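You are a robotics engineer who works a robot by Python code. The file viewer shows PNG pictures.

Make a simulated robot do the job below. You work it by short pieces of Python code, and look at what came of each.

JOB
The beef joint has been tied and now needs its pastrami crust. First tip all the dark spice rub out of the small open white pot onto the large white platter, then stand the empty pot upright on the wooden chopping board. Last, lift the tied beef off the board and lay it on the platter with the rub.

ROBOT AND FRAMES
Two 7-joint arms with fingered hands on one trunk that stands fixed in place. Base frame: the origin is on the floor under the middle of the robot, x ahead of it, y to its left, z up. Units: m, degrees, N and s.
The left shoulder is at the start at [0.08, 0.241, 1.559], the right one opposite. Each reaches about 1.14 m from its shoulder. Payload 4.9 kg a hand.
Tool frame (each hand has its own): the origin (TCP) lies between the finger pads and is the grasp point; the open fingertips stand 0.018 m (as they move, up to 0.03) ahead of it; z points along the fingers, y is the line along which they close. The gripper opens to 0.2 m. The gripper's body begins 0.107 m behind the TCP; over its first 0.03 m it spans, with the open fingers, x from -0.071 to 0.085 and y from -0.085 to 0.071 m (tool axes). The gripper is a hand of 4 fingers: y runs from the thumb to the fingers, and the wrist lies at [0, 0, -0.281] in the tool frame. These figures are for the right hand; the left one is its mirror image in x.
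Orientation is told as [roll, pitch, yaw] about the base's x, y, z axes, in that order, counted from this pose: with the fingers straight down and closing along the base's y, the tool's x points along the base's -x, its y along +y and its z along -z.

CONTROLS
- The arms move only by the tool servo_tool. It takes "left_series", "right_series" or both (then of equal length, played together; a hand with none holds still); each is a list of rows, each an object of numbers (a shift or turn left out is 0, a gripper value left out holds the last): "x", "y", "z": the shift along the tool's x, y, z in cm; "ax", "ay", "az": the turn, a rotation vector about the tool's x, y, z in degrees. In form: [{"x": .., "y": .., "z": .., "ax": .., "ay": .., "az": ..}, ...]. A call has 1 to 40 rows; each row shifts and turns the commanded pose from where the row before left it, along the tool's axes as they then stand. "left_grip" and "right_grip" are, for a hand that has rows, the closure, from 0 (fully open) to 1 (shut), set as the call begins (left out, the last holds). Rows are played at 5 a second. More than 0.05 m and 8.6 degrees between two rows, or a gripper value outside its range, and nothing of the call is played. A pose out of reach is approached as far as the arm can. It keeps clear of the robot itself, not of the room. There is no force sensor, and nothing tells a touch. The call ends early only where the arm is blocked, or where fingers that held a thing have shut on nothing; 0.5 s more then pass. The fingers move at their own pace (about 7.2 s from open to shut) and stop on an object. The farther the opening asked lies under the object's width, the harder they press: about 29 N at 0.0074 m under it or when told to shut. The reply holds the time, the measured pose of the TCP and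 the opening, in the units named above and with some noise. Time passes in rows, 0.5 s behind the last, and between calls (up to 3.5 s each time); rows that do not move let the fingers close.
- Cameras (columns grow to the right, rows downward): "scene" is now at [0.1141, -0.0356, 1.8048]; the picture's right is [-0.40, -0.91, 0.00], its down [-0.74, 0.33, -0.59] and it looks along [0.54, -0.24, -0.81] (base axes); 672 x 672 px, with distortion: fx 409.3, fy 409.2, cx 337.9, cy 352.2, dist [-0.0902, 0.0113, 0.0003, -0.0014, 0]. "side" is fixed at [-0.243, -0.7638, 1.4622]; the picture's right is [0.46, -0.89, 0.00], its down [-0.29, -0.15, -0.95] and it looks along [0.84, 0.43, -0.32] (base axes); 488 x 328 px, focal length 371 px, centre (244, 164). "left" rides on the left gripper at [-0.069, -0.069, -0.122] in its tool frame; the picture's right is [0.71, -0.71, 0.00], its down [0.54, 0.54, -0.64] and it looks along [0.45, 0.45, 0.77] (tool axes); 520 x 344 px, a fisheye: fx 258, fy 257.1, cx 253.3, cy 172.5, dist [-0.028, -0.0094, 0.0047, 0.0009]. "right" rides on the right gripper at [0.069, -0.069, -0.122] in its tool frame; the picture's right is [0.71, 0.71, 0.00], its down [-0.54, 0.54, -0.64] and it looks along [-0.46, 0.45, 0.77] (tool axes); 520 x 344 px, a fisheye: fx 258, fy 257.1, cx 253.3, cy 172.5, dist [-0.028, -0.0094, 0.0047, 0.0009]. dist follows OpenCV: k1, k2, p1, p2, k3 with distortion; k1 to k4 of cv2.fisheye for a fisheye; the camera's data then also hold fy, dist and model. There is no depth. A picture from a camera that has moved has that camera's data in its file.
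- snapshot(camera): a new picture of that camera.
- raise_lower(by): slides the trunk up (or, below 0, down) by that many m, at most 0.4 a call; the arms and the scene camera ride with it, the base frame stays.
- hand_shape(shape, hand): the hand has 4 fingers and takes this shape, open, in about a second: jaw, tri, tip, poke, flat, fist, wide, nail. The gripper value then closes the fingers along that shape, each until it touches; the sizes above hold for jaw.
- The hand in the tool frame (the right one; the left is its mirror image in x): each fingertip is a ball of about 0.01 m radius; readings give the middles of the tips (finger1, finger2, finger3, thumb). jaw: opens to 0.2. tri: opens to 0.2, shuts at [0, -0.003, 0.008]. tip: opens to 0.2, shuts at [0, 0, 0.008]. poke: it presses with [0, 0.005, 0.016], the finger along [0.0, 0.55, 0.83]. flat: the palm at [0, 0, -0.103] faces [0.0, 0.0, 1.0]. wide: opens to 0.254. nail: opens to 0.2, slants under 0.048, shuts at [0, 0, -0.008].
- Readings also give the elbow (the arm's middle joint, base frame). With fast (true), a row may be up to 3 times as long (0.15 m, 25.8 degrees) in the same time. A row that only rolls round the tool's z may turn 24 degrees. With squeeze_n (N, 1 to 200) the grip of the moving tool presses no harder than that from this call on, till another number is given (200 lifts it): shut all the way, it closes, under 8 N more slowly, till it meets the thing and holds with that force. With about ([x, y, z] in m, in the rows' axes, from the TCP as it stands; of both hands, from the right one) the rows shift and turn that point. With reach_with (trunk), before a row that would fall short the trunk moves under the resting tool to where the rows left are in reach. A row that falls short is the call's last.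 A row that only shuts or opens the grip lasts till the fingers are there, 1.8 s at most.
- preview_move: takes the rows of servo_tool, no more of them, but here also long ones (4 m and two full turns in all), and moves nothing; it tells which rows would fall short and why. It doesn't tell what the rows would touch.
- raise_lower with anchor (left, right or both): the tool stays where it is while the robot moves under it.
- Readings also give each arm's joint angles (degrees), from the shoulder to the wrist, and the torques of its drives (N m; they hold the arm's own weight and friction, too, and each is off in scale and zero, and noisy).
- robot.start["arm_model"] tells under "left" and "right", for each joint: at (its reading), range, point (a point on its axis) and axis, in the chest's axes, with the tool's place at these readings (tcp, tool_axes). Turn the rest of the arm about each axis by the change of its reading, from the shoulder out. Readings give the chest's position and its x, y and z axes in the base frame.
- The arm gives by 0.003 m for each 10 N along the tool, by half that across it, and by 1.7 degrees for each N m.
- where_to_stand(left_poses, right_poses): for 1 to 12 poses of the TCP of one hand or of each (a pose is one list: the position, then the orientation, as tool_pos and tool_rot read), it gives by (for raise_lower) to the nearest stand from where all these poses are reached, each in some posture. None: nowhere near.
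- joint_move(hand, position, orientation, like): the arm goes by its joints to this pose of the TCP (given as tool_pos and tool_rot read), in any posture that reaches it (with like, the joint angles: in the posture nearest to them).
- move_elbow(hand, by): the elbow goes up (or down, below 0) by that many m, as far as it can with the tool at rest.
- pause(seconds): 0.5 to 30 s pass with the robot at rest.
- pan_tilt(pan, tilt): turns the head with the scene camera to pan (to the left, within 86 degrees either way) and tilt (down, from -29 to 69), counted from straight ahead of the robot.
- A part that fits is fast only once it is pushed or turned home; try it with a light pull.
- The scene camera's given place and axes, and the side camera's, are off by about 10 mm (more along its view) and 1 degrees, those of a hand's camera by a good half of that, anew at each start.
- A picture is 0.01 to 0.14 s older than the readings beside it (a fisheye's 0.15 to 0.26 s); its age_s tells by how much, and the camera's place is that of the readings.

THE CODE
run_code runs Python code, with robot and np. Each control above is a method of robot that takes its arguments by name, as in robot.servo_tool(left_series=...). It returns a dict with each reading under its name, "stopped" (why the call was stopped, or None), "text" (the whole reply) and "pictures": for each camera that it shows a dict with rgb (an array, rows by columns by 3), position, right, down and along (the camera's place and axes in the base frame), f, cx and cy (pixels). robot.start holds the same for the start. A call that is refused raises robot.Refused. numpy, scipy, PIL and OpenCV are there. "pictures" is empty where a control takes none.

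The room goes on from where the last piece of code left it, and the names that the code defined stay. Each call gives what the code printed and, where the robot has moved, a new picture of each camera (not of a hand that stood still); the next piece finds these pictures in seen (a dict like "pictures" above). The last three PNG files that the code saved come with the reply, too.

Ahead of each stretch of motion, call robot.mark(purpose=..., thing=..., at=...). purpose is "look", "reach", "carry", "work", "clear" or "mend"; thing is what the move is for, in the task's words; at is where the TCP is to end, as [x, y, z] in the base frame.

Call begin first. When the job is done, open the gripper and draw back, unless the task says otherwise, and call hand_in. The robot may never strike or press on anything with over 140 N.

Request:
begin()

```text
The code runs in /workdir/runs/start0.
clock: 0.0
left_tool_pos: [0.5713, 0.3751, 1.3845]
left_tool_rot: [0.1, 0.0, -0.1]
left_gripper_width: 0.1997
left_shape: jaw
left_fingertips: [[-0.11, 0.0006, 0.0088], [0.0004, 0.1106, 0.0076], [0.1103, -0.0002, 0.0084], [0.0002, -0.1093, 0.0082]]
left_joint angles: [-42.0, 113.1, 90.7, 118.3, -110.0, -78.7, 15.8]
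left_joint torques: [-0.02, 24.89, -12.53, -3.45, 0.02, 0.05, 0.03]
left_elbow: [0.4143, -0.0007, 1.7327]
right_tool_pos: [0.4888, -0.6513, 1.2691]
right_tool_rot: [0.2, 0.2, 0.0]
right_gripper_width: 0.2
right_shape: jaw
right_fingertips: [[0.1088, 0.0004, 0.0083], [0.0002, 0.1087, 0.0077], [-0.109, -0.0009, 0.0083], [0.0002, -0.1095, 0.0078]]
right_joint angles: [-5.7, 90.5, 91.2, 108.1, 90.1, 88.7, -12.4]
right_joint torques: [-1.34, 27.31, -16.58, 0.9, -0.12, -0.03, -0.02]
right_elbow: [0.5268, -0.2347, 1.5604]
trunk travel left (down, up): [-0.577, 0.263]
chest position: [0.0082, -0.0019, 1.5588]
chest axes: [[1.0, 0.0, -0.0048], [0.0, 1.0, 0.0013], [0.0048, -0.0013, 1.0]]
head pan, tilt: [-23.8, 53.8]
at 0 s; pictures: scene, right, left, side
```

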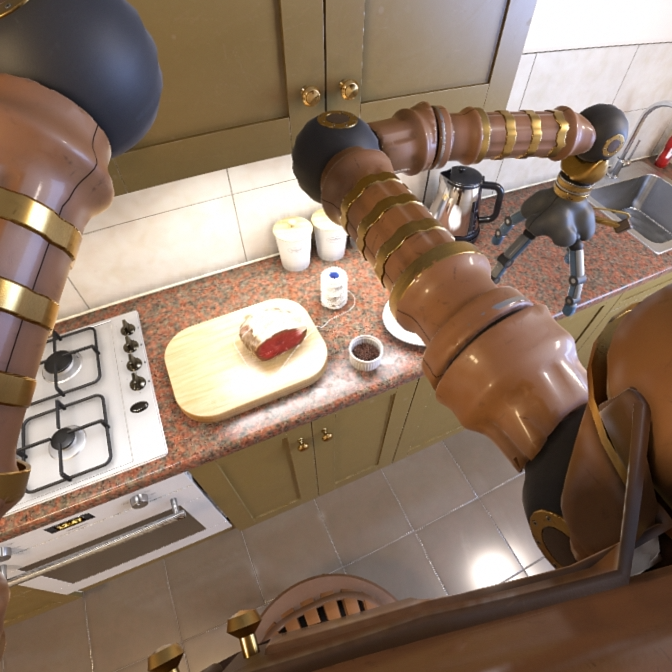

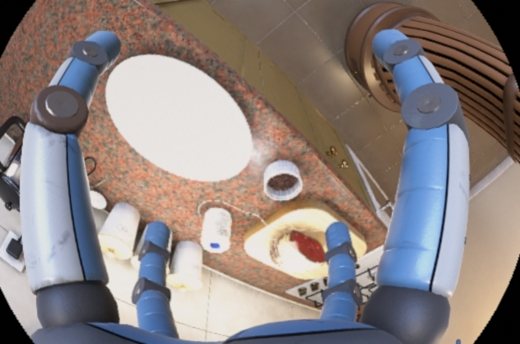

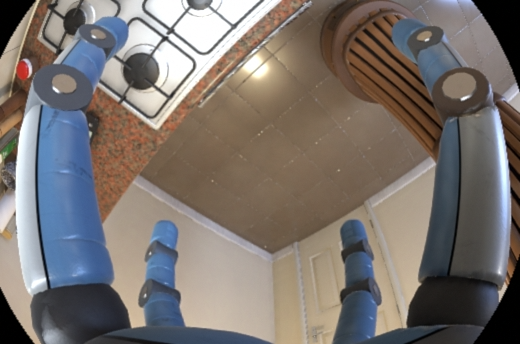

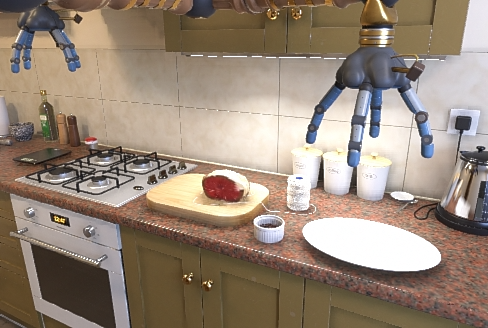

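```python
import cv2, json
from PIL import Image
S=robot.start
print(S.keys())
for k,p in S['pictures'].items():
    print(k,{a:(b if a!='rgb' else b.shape) for a,b in p.items()})
print(json.dumps(S['arm_model'],default=lambda o:o.tolist()))
def crop(p,box,s,name):
    im=Image.fromarray(np.asarray(p['rgb']).astype(np.uint8)).crop(box)
    im=im.resize((im.width*s,im.height*s),Image.BICUBIC); im.save(name)
P=S['pictures']
crop(P['scene'],(150,240,450,440),4,'a.png')
crop(P['side'],(130,140,460,290),4,'b.png')
crop(P['right'],(90,30,390,310),4,'c.png')
```

```text
dict_keys(['stopped', 'text', 'clock', 'left_tool_pos', 'left_tool_rot', 'left_gripper_width', 'left_shape', 'left_fingertips', 'left_joint angles', 'left_joint torques', 'left_elbow', 'right_tool_pos', 'right_tool_rot', 'right_gripper_width', 'right_shape', 'right_fingertips', 'right_joint angles', 'right_joint torques', 'right_elbow', 'trunk travel left (down, up)', 'chest position', 'chest axes', 'head pan, tilt', 'pictures', 'arm_model'])
scene {'position': array([ 0.1141, -0.0356,  1.8048]), 'right': array([-4.037e-01, -9.149e-01,  7.000e-04]), 'down': array([-0.7409,  0.3264, -0.587 ]), 'along': array([ 0.5368, -0.2375, -0.8096]), 'f': 409.3, 'cx': 337.9, 'cy': 352.2, 'fy': 409.2, 'dist': array([-0.0902,  0.0113,  0.0003, -0.0014,  0.    ]), 'model': 'radial', 'age_s': 0.034, 'rgb': (672, 672, 3)}
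right {'position': array([ 0.4204, -0.7208,  1.3913]), 'right': array([-0.7078,  0.7065, -0.    ]), 'down': array([0.5409, 0.5419, 0.6432]), 'along': array([ 0.4545,  0.4553, -0.7656]), 'f': 258.0, 'cx': 253.3, 'cy': 172.5, 'fy': 257.1, 'dist': array([-0.028 , -0.0094,  0.0047,  0.0009]), 'model': 'fisheye', 'age_s': 0.23, 'rgb': (344, 520, 3)}
left {'position': array([0.6392, 0.3066, 1.5061]), 'right': array([-0.7083, -0.7059, -0.0009]), 'down': array([-0.5405,  0.5416,  0.6437]), 'along': array([-0.4539,  0.4564, -0.7653]), 'f': 258.0, 'cx': 253.3, 'cy': 172.5, 'fy': 257.1, 'dist': array([-0.028 , -0.0094,  0.0047,  0.0009]), 'model': 'fisheye', 'age_s': 0.192, 'rgb': (344, 520, 3)}
side {'position': array([-0.243 , -0.7638,  1.4622]), 'right': array([ 0.4588, -0.8885,  0.    ]), 'down': array([-0.2867, -0.148 , -0.9465]), 'along': array([ 0.841 ,  0.4343, -0.3226]), 'f': 370.9, 'cx': 244.0, 'cy': 164.0, 'age_s': 0.099, 'rgb': (328, 488, 3)}
{"left": {"at": [-41.97, 113.06, 90.71, 118.26, -110.0, -78.66, 15.75], "range": [[-107.0, 107.0], [-66.0, 124.0], [-147.0, 147.0], [2.0, 147.0], [-164.0, 164.0], [-115.0, 115.0], [-172.0, 172.0]], "point": [[0.0719, 0.2431, 0.1105], [0.0725, 0.243, 0.0002], [0.164, 0.1605, 0.0533], [0.4054, -0.0013, 0.1768], [0.479, 0.1154, 0.1653], [0.5545, 0.3801, 0.1104], [0.5552, 0.38, 0.0404]], "axis": [[-0.0048, 0.0013, 1.0], [-0.6688, -0.7435, -0.0023], [-0.6821, 0.6148, -0.3958], [-0.2873, 0.2724, 0.9183], [-0.2692, -0.943, 0.1955], [0.9621, -0.2727, 0.0095], [-0.0094, 0.0015, 1.0]], "slides": [false, false, false, false, false, false, false], "tcp": [0.5572, 0.3797, -0.1703], "tool_axes": [[-1.0, 0.0013, -0.0094], [0.0013, 1.0, -0.0015], [0.0094, -0.0015, -1.0]]}, "right": {"at": [-5.75, 90.49, 91.22, 108.1, 90.13, 88.72, -12.37], "range":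 [[-107.0, 107.0], [-66.0, 124.0], [-147.0, 147.0], [2.0, 147.0], [-164.0, 164.0], [-115.0, 115.0], [-172.0, 172.0]], "point": [[0.0719, -0.2387, 0.1111], [0.0725, -0.2389, 0.0008], [0.2059, -0.2254, 0.0026], [0.5215, -0.2353, 0.0059], [0.5337, -0.3732, 0.0032], [0.4737, -0.6473, -0.0031], [0.4743, -0.6474, -0.0731]], "axis": [[0.0048, -0.0013, -1.0], [0.1001, -0.995, 0.0018], [0.9949, 0.1001, 0.0132], [0.0112, 0.0206, -0.9997], [-0.2137, -0.9766, -0.0226], [0.9768, -0.214, 0.0088], [0.0086, -0.0016, -1.0]], "slides": [false, false, false, false, false, false, false], "tcp": [0.4762, -0.6477, -0.2838], "tool_axes": [[-1.0, -0.0004, -0.0086], [-0.0003, 1.0, -0.0016], [0.0086, -0.0016, -1.0]]}}
at 0 s; pictures: a.png, b.png, c.png
```

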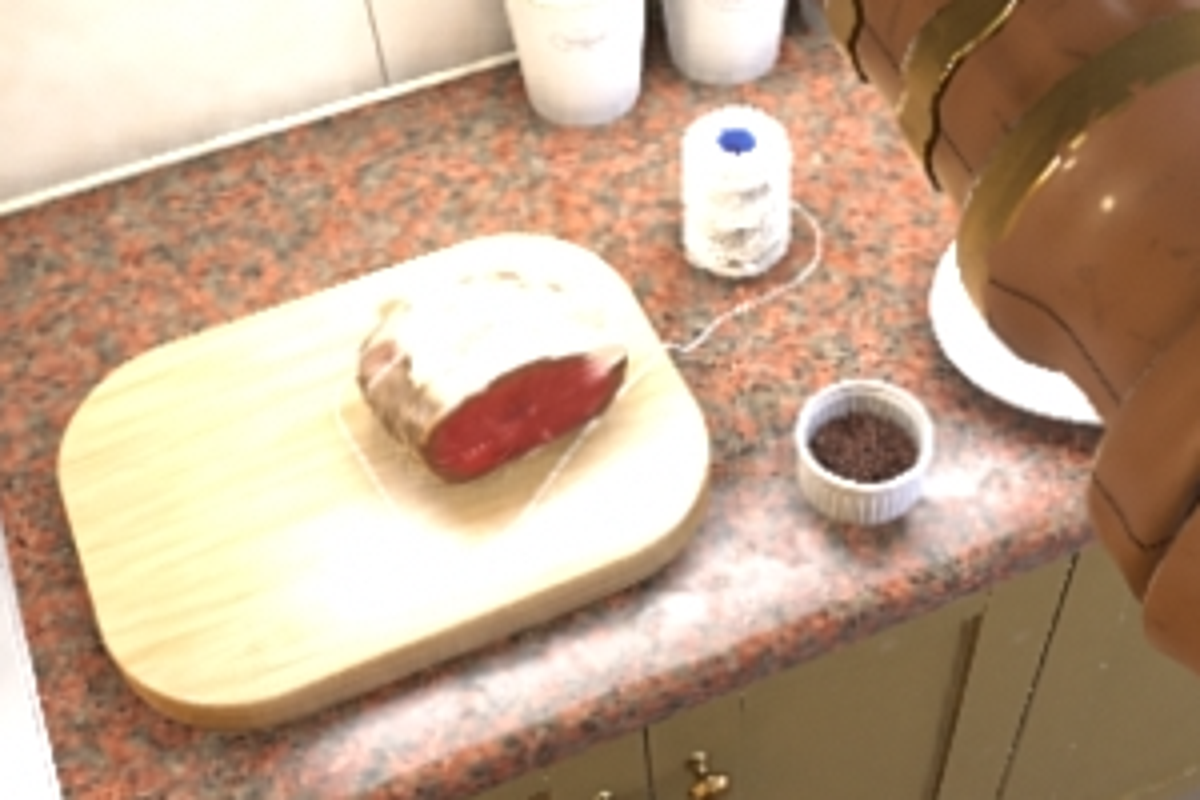

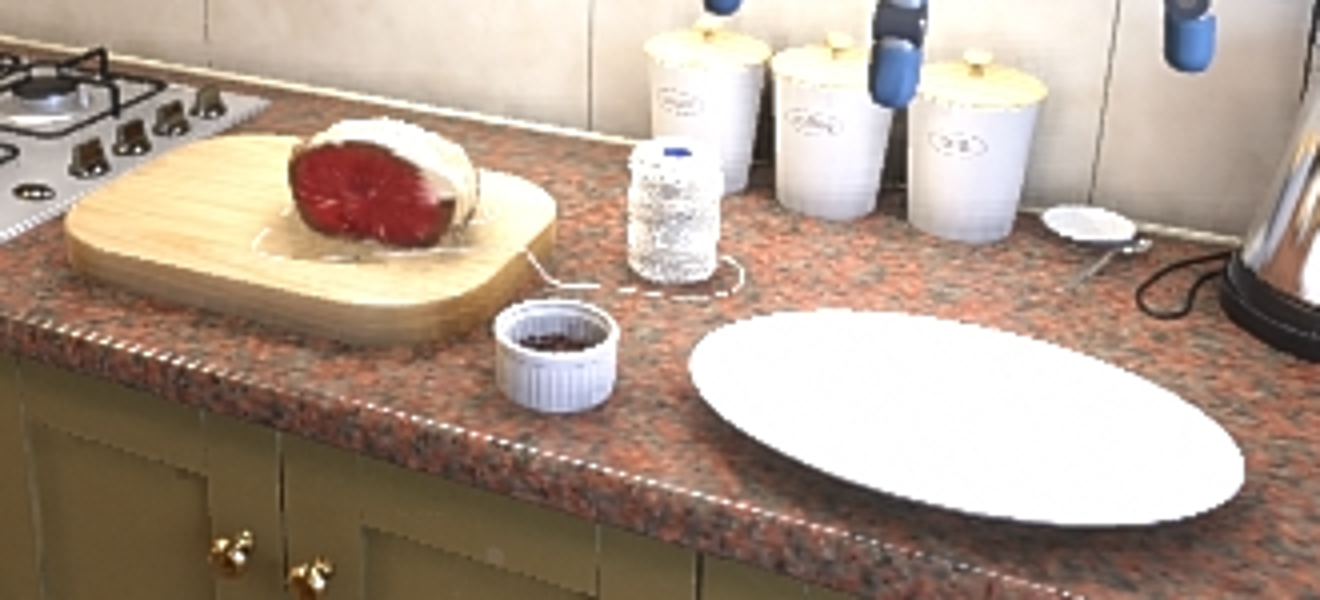

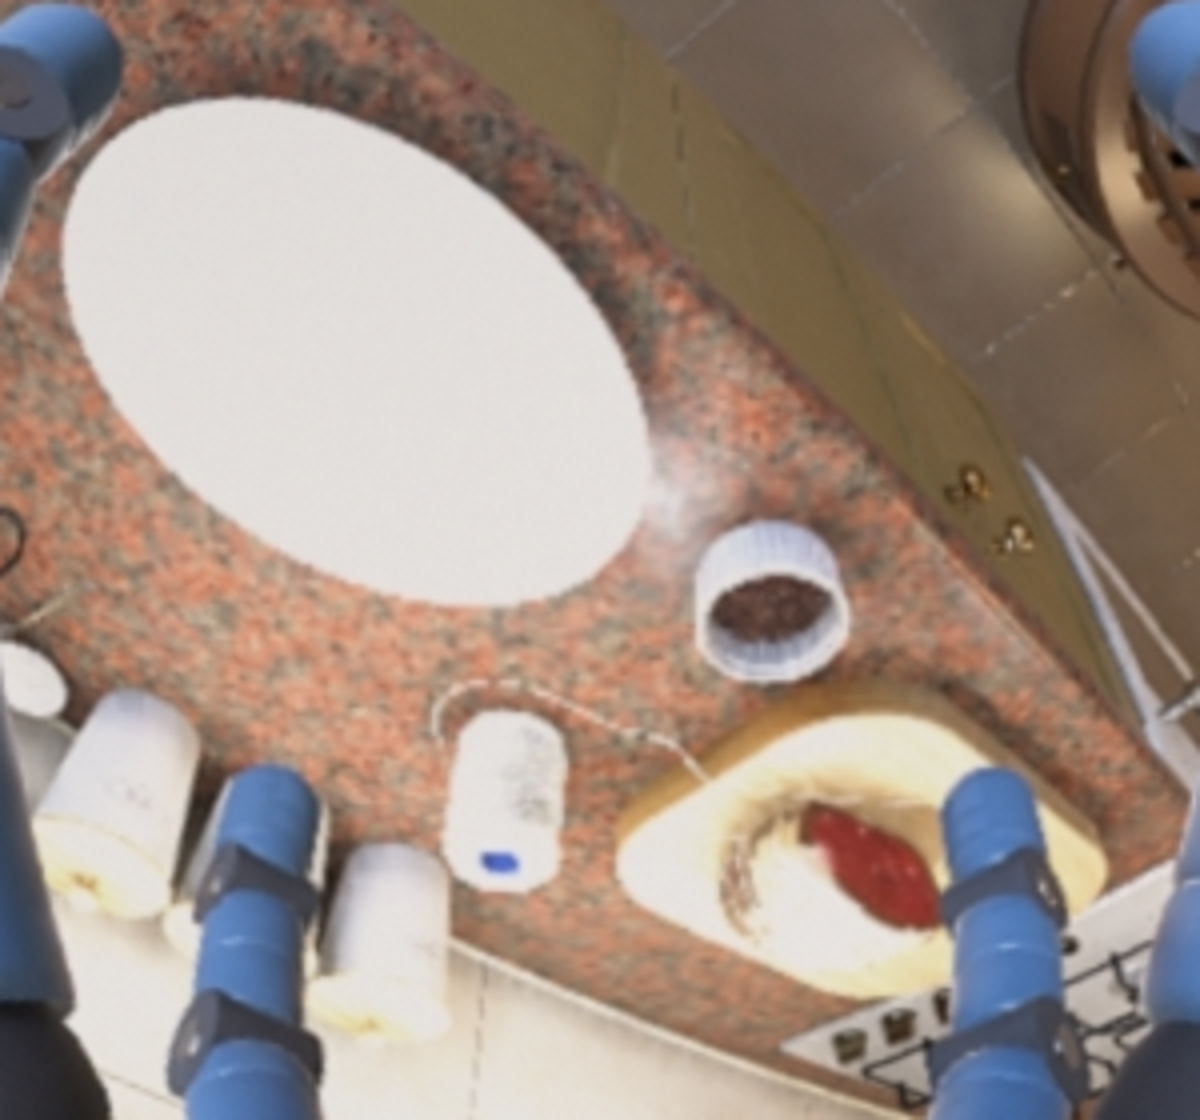

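```python
from scipy.spatial.transform import Rotation as Rot
from scipy.optimize import least_squares
def K(p): return np.array([[p['f'],0,p['cx']],[0,p.get('fy',p['f']),p['cy']],[0,0,1.]])
def Rc(p): return np.array([p['right'],p['down'],p['along']]).T
def ray(p,u,v):
    pt=np.array([[[u,v]]],float)
    m=p.get('model')
    if m=='fisheye': n=cv2.fisheye.undistortPoints(pt,K(p),np.array(p['dist'],float))[0,0]
    elif m: n=cv2.undistortPoints(pt,K(p),np.array(p['dist'],float))[0,0]
    else: n=np.array([(u-p['cx'])/p['f'],(v-p['cy'])/p['f']])
    d=Rc(p)@np.array([n[0],n[1],1.]); return np.array(p['position']),d/np.linalg.norm(d)
def proj(p,X):
    X=np.atleast_2d(np.array(X,float)); c=(X-p['position'])@Rc(p)
    m=p.get('model')
    if m=='fisheye':
        r=np.hypot(c[:,0],c[:,1]); th=np.arctan2(r,c[:,2]); k=p['dist']
        td=th*(1+k[0]*th**2+k[1]*th**4+k[2]*th**6+k[3]*th**8)
        return np.c_[p['cx']+p['f']*td*c[:,0]/r,p['cy']+p['fy']*td*c[:,1]/r]
    elif m: return cv2.projectPoints(c,np.zeros(3),np.zeros(3),K(p),np.array(p['dist'],float))[0][:,0]
    return np.c_[p['cx']+p['f']*c[:,0]/c[:,2],p['cy']+p['f']*c[:,1]/c[:,2]]
def onz(p,u,v,z):
    o,d=ray(p,u,v); return o+d*(z-o[2])/d[2]
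def tri(*obs):
    A=np.zeros((3,3));b=np.zeros(3);rs=[ray(*o) for o in obs]
    for o,d in rs:
        M=np.eye(3)-np.outer(d,d);A+=M;b+=M@o
    X=np.linalg.solve(A,b)
    return X,[round(float(np.linalg.norm(np.cross(X-o,d))),4) for o,d in rs]
np.set_printoptions(precision=4,suppress=True)
a=lambda x,y:(P['scene'],150+x/4-.5,240+y/4-.5)
b=lambda x,y:(P['side'],130+x/4-.5,140+y/4-.5)
c=lambda x,y:(P['right'],90+x/4-.5,30+y/4-.5)
print('spool top',tri(a(736,141),b(677,152),c(499,862)))
print('pot rim',tri(a(865,433),b(556,326),c(773,622)))
print('knob1',tri(a(712,786),b(312,578),c(972,483)))
print('beef face',tri(a(527,415),b(368,193),c(875,870)))
print('pot rim ab',tri(a(865,433),b(556,326)),tri(a(865,433),c(773,622)),tri(b(556,326),c(773,622)))
```

```text
spool top (array([ 0.9129, -0.3769,  0.9969]), [0.008, 0.0062, 0.0019])
pot rim (array([ 0.674 , -0.3682,  0.9365]), [0.0044, 0.0067, 0.0055])
knob1 (array([ 0.5704, -0.2099,  0.7289]), [0.0041, 0.0055, 0.0051])
beef face (array([ 0.7511, -0.1607,  0.9796]), [0.0056, 0.0043, 0.0017])
pot rim ab (array([ 0.6777, -0.3672,  0.9369]), [0.0048, 0.0048]) (array([ 0.6746, -0.3657,  0.9298]), [0.0026, 0.0026]) (array([ 0.6618, -0.3793,  0.9491]), [0.0019, 0.0019])
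at 0 s; pictures: none, as the robot has not moved
```

```python
from PIL import ImageDraw
R0=np.diag([-1.,1,-1])
def Rt(rpy): return Rot.from_euler('xyz',rpy,degrees=True).as_matrix()@R0
def rpy(R): return Rot.from_matrix(R@R0.T).as_euler('xyz',degrees=True)
def tips(r,h): return np.array(r[h+'_tool_pos'])+np.array(r[h+'_fingertips'])@Rt(r[h+'_tool_rot']).T
def ov(p,box,s,name,pts=None,lines=None,gamma=1,grid=False):
    arr=np.asarray(p['rgb']).astype(np.float32)/255
    im=Image.fromarray((arr**gamma*255).astype(np.uint8)).crop(box)
    im=im.resize((int(im.width*s),int(im.height*s)),Image.BICUBIC); d=ImageDraw.Draw(im)
    f=lambda X:(proj(p,X)+.5-np.array(box[:2]))*s
    if pts is not None:
        for q in f(pts): d.ellipse([q[0]-3,q[1]-3,q[0]+3,q[1]+3],fill=(0,255,0))
    for L in (lines or []): d.line([tuple(q) for q in f(L)],fill=(0,200,0),width=1)
    if name: im.save(name)
    return im
ov(P['scene'],(470,170,640,330),6,'a.png',tips(S,'right'))
ov(P['side'],(290,80,450,180),7,'b.png',tips(S,'right'))
ov(P['side'],(0,20,100,90),8,'c.png',tips(S,'left'))
print(tips(S,'right'),tips(S,'left'))
```

```text
[[ 0.38   -0.6509  1.2612]
 [ 0.4886 -0.5426  1.2618]
 [ 0.5978 -0.6522  1.2604]
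 [ 0.4886 -0.7608  1.2609]] [[0.6813 0.3755 1.3757]
 [0.5711 0.4857 1.3771]
 [0.461  0.3751 1.3761]
 [0.5709 0.2658 1.3761]]
at 0 s; pictures: a.png, b.png, c.png
```

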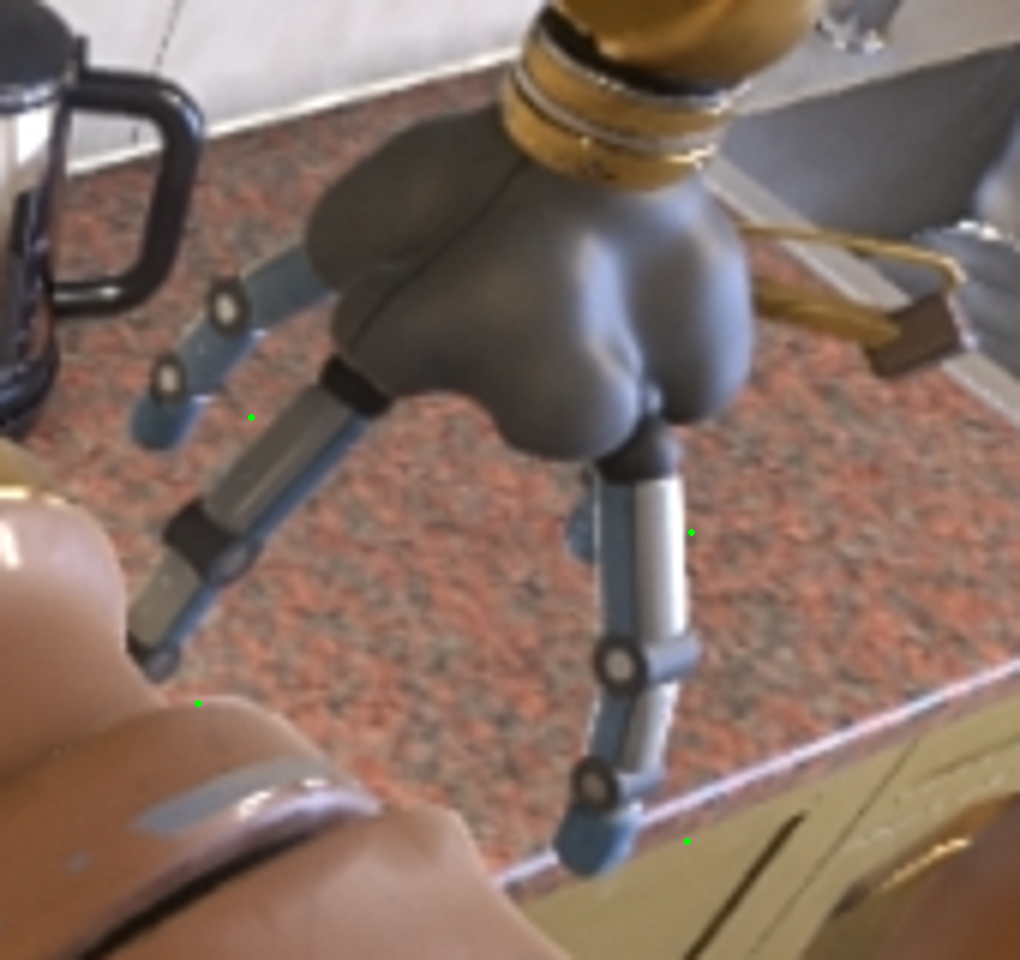

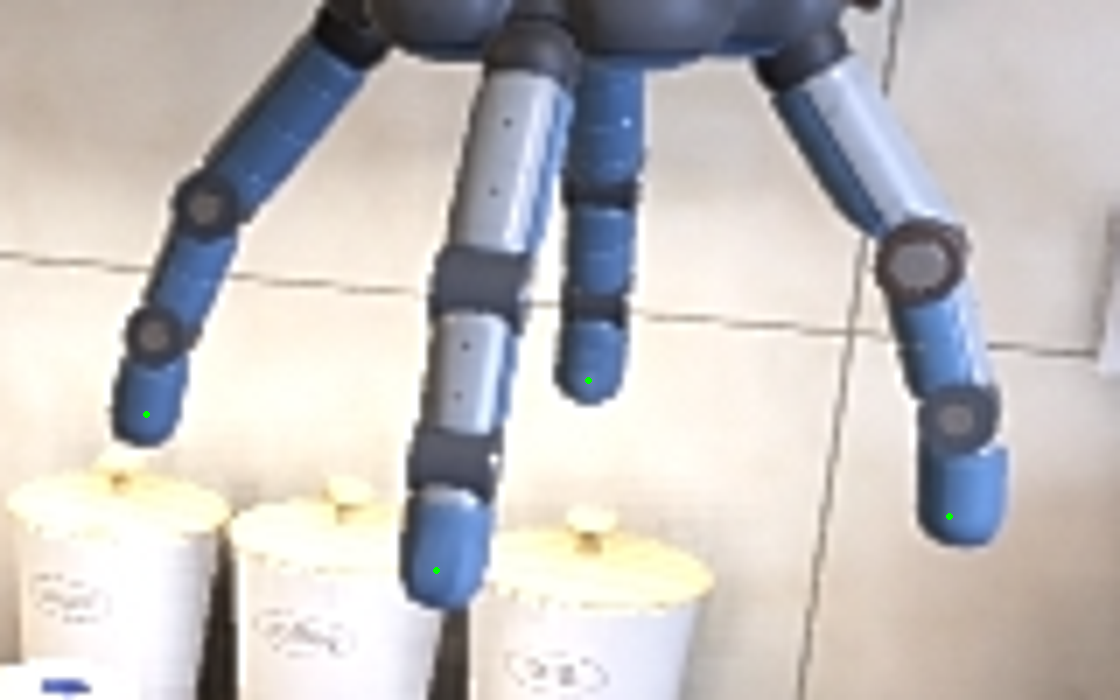

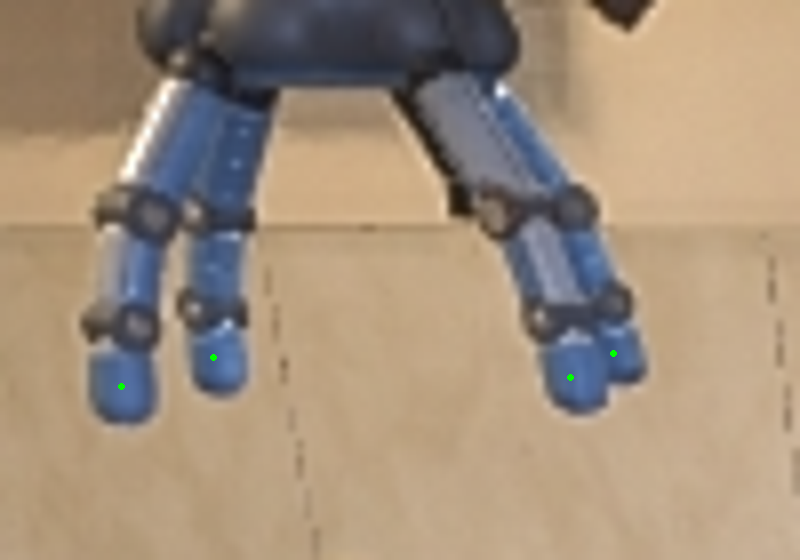

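```python
ov(P['right'],(0,0,520,344),3,'a.png',tips(S,'right'))
ov(P['scene'],(0,0,672,672),2,'b.png',tips(S,'right'))
ov(P['side'],(0,0,488,328),3,'c.png',tips(S,'right'))
```

```text
at 0 s; pictures: a.png, b.png, c.png
```

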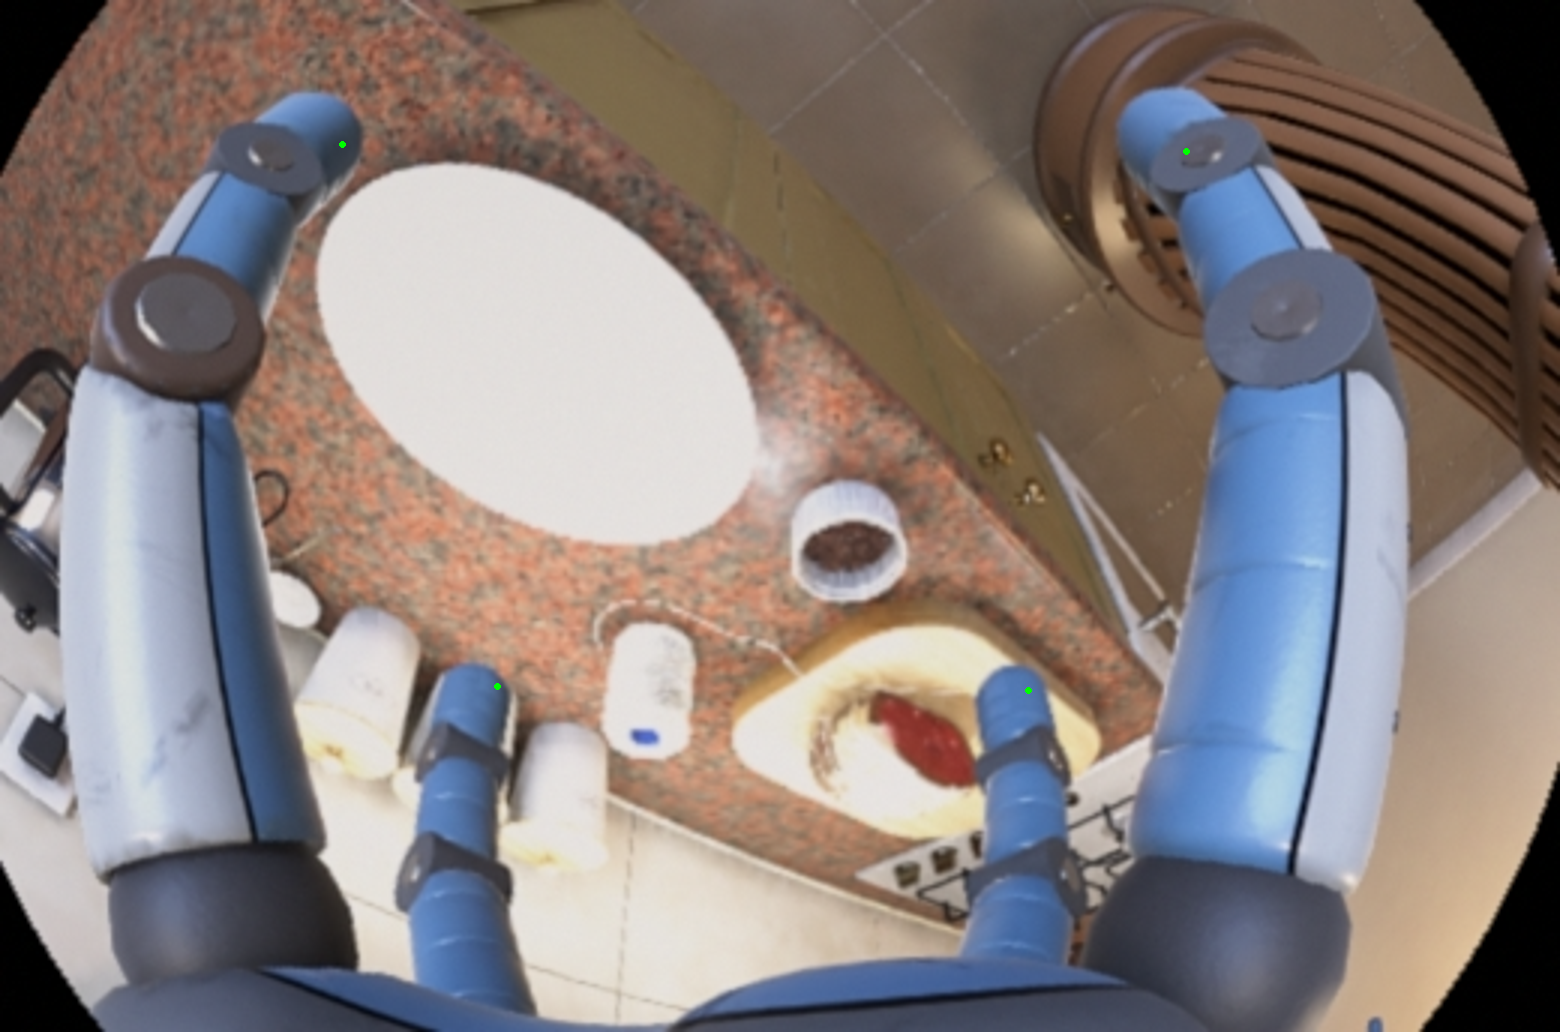

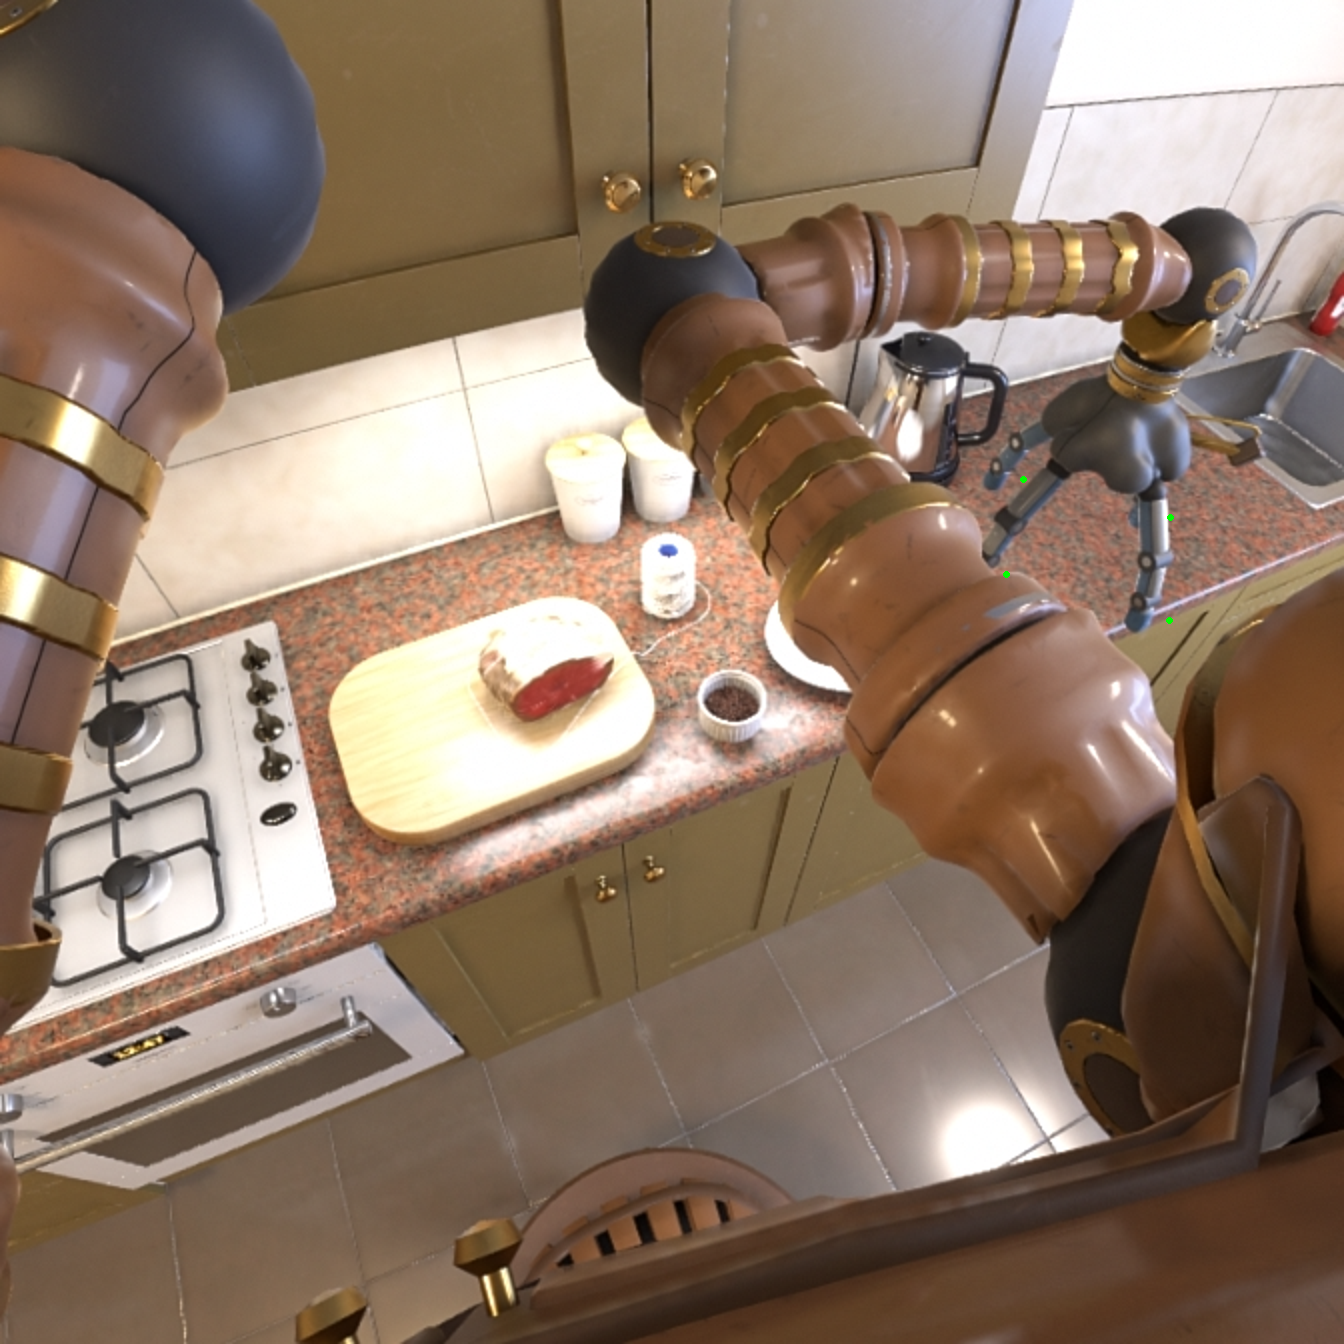

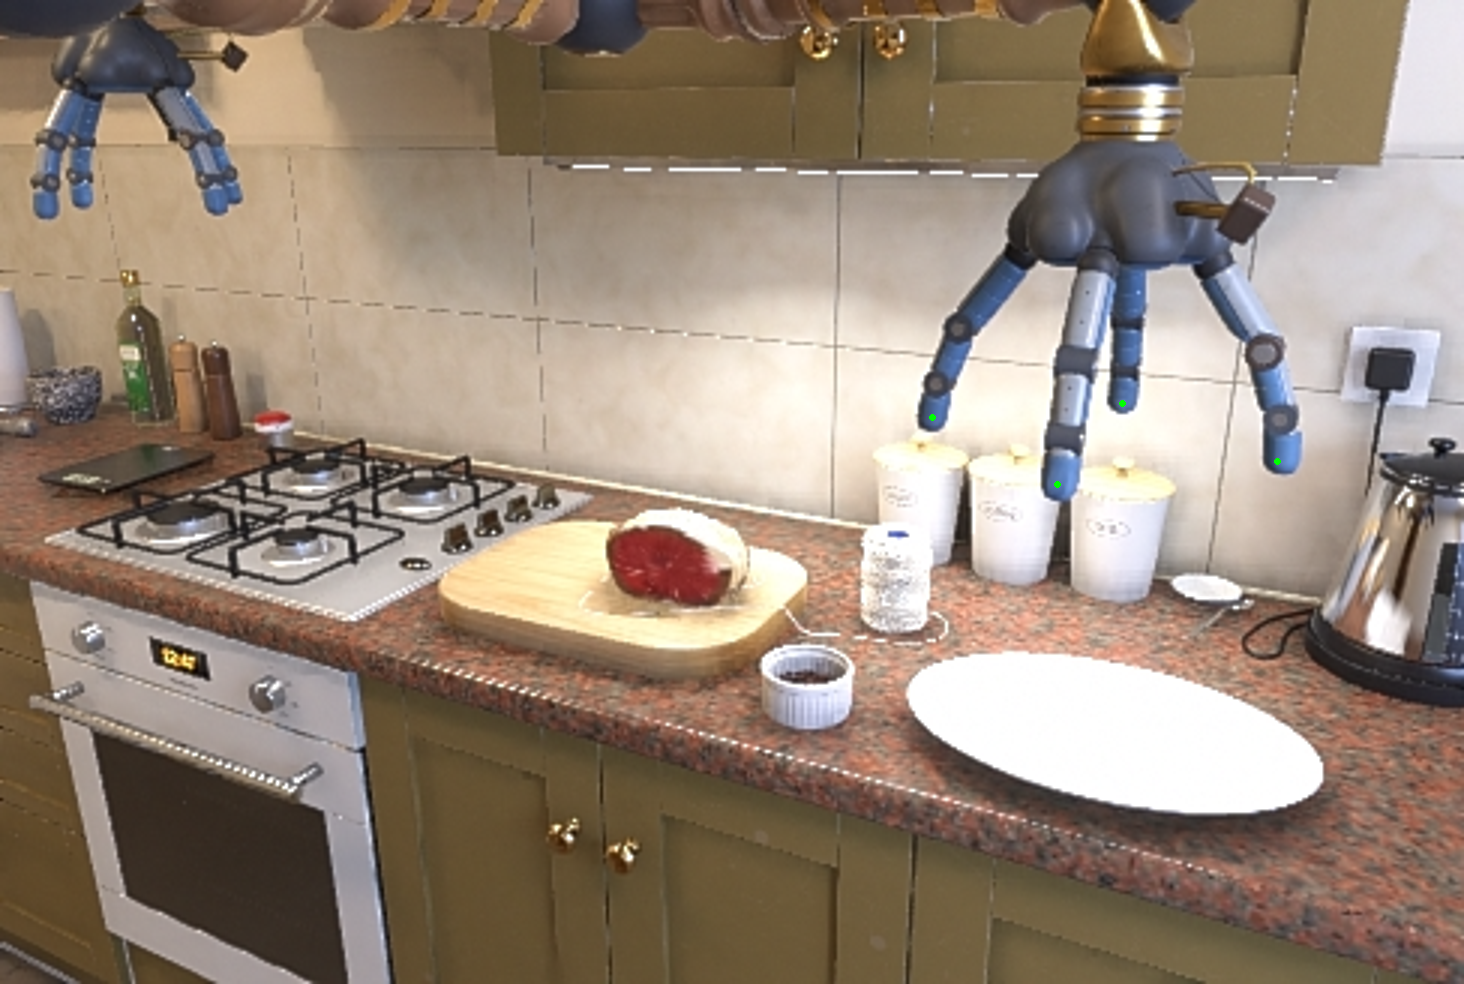

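```python
def px(x,y,s,o=(0,0)): return (o[0]+x/s-.5,o[1]+y/s-.5)
sc=lambda x,y:('scene',)+px(x,y,2); sd=lambda x,y:('side',)+px(x,y,3); rg=lambda x,y:('right',)+px(x,y,3)
A=lambda x,y:('scene',)+a(x,y)[1:]; B=lambda x,y:('side',)+b(x,y)[1:]; C=lambda x,y:('right',)+c(x,y)[1:]
feat={'spool':[A(736,141),B(677,152),C(499,862)],'pot':[A(865,433),B(556,326),C(773,622)],
'k1':[sc(654,873),sd(621,857),rg(999,452)],'k2':[sc(606,893),sd(561,837),rg(1034,492)],
'u1':[sc(623,192),sd(817,41)],'u2':[sc(700,179),sd(889,40)],
'hb':[sc(273,620),sd(594,496),rg(856,876)],'hf':[sc(335,908),sd(351,620)],'ign':[sc(279,813),sd(415,564)],
'c3':[sd(1124,462),rg(334,752)],'ket':[sc(925,340),sd(1442,446)],'ok':[sc(279,1003),sd(262,695)],'tile':[sc(465,388),sd(836,346)],
'str':[A(665,347),B(527,254),C(708,778)]}
tr=tips(S,'right');tl=tips(S,'left')
known=[('scene',px(160,420,6,(470,170)),tr[2]),('scene',px(592,843,6,(470,170)),tr[0]),('scene',px(595,535,6,(470,170)),tr[3])]
known+=[('side',px(*q,7,(290,80)),tr[i]) for i,q in enumerate([(444,568),(146,413),(590,374),(962,505)])]
known+=[('side',px(*q,8,(0,20)),tl[i]) for i,q in enumerate([(620,357),(218,368),(122,392),(576,382)])]
known+=[('right',px(*q,3),tr[i]) for i,q in enumerate([(1165,134),(1012,700),(475,697),(318,136)])]
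def corr(p,x):
    q=dict(p);R=Rc(p);q['position']=p['position']+R@x[:3];R2=R@Rot.from_rotvec(x[3:]).as_matrix()
    q['right'],q['down'],q['along']=R2.T;return q
names=['scene','side','right']
X0=np.concatenate([np.zeros(18)]+[tri(*[(P[o[0]],o[1],o[2]) for o in f])[0] for f in feat.values()])
def res(x):
    Q={n:corr(P[n],x[6*i:6*i+6]) for i,n in enumerate(names)};r=[]
    for j,f in enumerate(feat.values()):
        for o in f: r+=list((proj(Q[o[0]],x[18+3*j:21+3*j])[0]-o[1:])/0.7)
    for n,u,X in known: r+=list((proj(Q[n],X)[0]-u)/(1.5 if n=='right' else .8))
    sg=np.array([.008,.008,.014,.013,.013,.013])
    r+=list(x[:6]/sg)+list(x[6:12]/sg)+list(x[12:18]/sg/.55)
    return np.array(r)
sol=least_squares(res,X0,loss='soft_l1');x=sol.x
CX={n:x[6*i:6*i+6] for i,n in enumerate(names)};print(CX,np.round(sol.fun,1))
for j,k in enumerate(feat):print(k,x[18+3*j:21+3*j])
Q={n:corr(P[n],CX[n]) for n in names}
```

```text
{'scene': array([ 0.0087,  0.0013, -0.0128, -0.0004,  0.0169,  0.0022]), 'side': array([ 0.0001,  0.0011,  0.0009,  0.0006, -0.0018,  0.0044]), 'right': array([ 0.0035,  0.0021,  0.0031,  0.0091,  0.0122, -0.0004])} [ 0.  -0.4 -0.1  0.3  0.2 -0.1  0.2 -0.   0.2  0.7  0.1  0.7 -0.   0.1
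  0.2  0.   0.1  0.1 -0.2  0.2  0.5 -0.1  0.2 -0.1  0.1 -0.1 -0.1  0.2
 -0.1  0.3  0.3 -0.5  0.1 -0.2 -0.6 -0.1 -0.2 -0.2  0.  -0.  -0.1  0.
 -0.   0.   0.1 -0.   1.3  0.4  0.6  0.5  0.1 -0.2 -0.1  0.2 -0.1  0.7
  1.2 -0.4  0.  -0.1 -0.1  0.1  0.1 -0.4 -1.4 -0.2 -0.3 -0.5  1.3  0.8
 -1.2 -0.9  0.1  0.2 -0.4 -0.6  0.9 -0.5  0.5  0.1 -1.   0.5 -0.7  0.2
 -0.3 -0.6  0.3  0.3 -0.6  0.1  0.7  1.  -0.  -1.5 -0.5 -2.1 -0.8  0.1
  1.1  0.2 -0.9 -0.   1.3  0.2  0.   0.1  0.1  0.  -0.1  0.3  0.8  0.5
  0.4  1.3  1.7 -0.1]
spool [ 0.876  -0.3902  1.015 ]
pot [ 0.6483 -0.3813  0.955 ]
k1 [ 0.5483 -0.2232  0.748 ]
k2 [ 0.5477 -0.1501  0.7486]
u1 [ 0.8023 -0.3128  1.5263]
u2 [ 0.8024 -0.3855  1.5261]
hb [1.0803 0.1637 0.9134]
hf [0.5882 0.1634 0.9134]
ign [0.7375 0.2025 0.9208]
c3 [ 1.0223 -0.606   1.0883]
ket [ 1.0287 -0.9008  1.1443]
ok [0.5469 0.2772 0.8094]
tile [ 1.1468 -0.2004  1.1632]
str [ 0.7793 -0.2938  0.9421]
at 0 s; pictures: none, as the robot has not moved
```

```python
a=lambda x,y:(Q['scene'],150+x/4-.5,240+y/4-.5)
b=lambda x,y:(Q['side'],130+x/4-.5,140+y/4-.5)
c=lambda x,y:(Q['right'],90+x/4-.5,30+y/4-.5)
def circ(cx,cy,z,r,r2=None):
    t=np.linspace(0,2*np.pi,60);return np.c_[cx+r*np.cos(t),cy+(r2 or r)*np.sin(t),z+0*t]
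# platter contour
def contour(p,seed,th):
    g=np.asarray(p['rgb']).min(2); m=(g>th).astype(np.uint8)
    m=cv2.morphologyEx(m,cv2.MORPH_OPEN,np.ones((5,5),np.uint8))
    n,l=cv2.connectedComponents(m);m=(l==l[seed[1],seed[0]]).astype(np.uint8)
    return max(cv2.findContours(m,cv2.RETR_EXTERNAL,cv2.CHAIN_APPROX_NONE)[0],key=len)[:,0]
c1=contour(Q['side'],(370,243),200);c2=contour(Q['right'],(180,120),190)
for z in [.91,.92,.93,.94,.95]:
    print(z,[np.round(np.hstack(cv2.fitEllipse((np.array([onz(Q[n],u,v,z)[:2] for u,v in cc])*1000).astype(np.float32))),1) for n,cc in (('side',c1),('right',c2))], onz(*a(930,310),z),onz(*a(1000,397),z))
L=[circ(.6483,-.3813,.955,.044),circ(.6483,-.3813,.908,.041)]
ims=[ov(Q['scene'],(340,325,395,380),10,None,lines=L),ov(Q['side'],(242,200,297,255),10,None,lines=L),ov(Q['right'],(255,152,310,207),10,None,lines=L)]
Image.fromarray(np.hstack(ims)).save('a.png')
ims=[ov(Q['scene'],(225,290,325,380),8,None,gamma=3),ov(Q['side'],(178,145,278,235),8,None,gamma=2)]
Image.fromarray(np.hstack(ims)).save('b.png')
def ortho(p,z,xr,yr,res=0.001,gamma=1):
    xs=np.arange(xr[1],xr[0],-res);ys=np.arange(yr[1],yr[0],-res)
    Y,X=np.meshgrid(ys,xs);uv=proj(p,np.c_[X.ravel(),Y.ravel(),np.full(X.size,z)]).reshape(*X.shape,2).astype(np.float32)
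    im=cv2.remap(((np.asarray(p['rgb'])/255.)**gamma*255).astype(np.uint8),uv[...,0],uv[...,1],cv2.INTER_CUBIC)
    for g in np.arange(np.ceil(xr[0]*20)/20,xr[1],.05):
        r=int(round((xr[1]-g)/res));cv2.line(im,(0,r),(im.shape[1],r),(0,160,255),1);cv2.putText(im,'%.2f'%g,(0,r-2),0,.4,(0,0,255))
    for g in np.arange(np.ceil(yr[0]*20)/20,yr[1],.05):
        r=int(round((yr[1]-g)/res));cv2.line(im,(r,0),(r,im.shape[0]),(0,160,255),1);cv2.putText(im,'%.2f'%g,(r,12),0,.4,(0,0,255))
    return im
Image.fromarray(ortho(Q['scene'],.943,(.5,1.1),(-.6,.25),.0007)).save('c.png')
```

```text
0.91 [array([ 748.7, -644.6,  259.7,  374.8,  179.8]), array([ 716.5, -641.8,  260. ,  384.5,    1.7])] [ 0.7576 -0.4929  0.91  ] [ 0.6665 -0.5001  0.91  ]
0.92 [array([ 730.7, -646.8,  255. ,  368. ,  179.8]), array([ 710.3, -643.4,  254.6,  376.5,    1.7])] [ 0.7504 -0.4879  0.92  ] [ 0.6603 -0.495   0.92  ]
0.93 [array([ 712.7, -649. ,  250.2,  361.2,  179.8]), array([ 704.2, -644.9,  249.2,  368.5,    1.7])] [ 0.7432 -0.4829  0.93  ] [ 0.6541 -0.4899  0.93  ]
0.94 [array([ 694.7, -651.1,  245.5,  354.4,  179.8]), array([ 698. , -646.4,  243.8,  360.4,    1.7])] [ 0.7359 -0.4779  0.94  ] [ 0.6478 -0.4848  0.94  ]
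0.95 [array([ 676.7, -653.3,  240.8,  347.6,  179.8]), array([ 691.8, -648. ,  238.4,  352.4,    1.7])] [ 0.7287 -0.4729  0.95  ] [ 0.6416 -0.4797  0.95  ]
at 0 s; pictures: a.png, b.png, c.png
```

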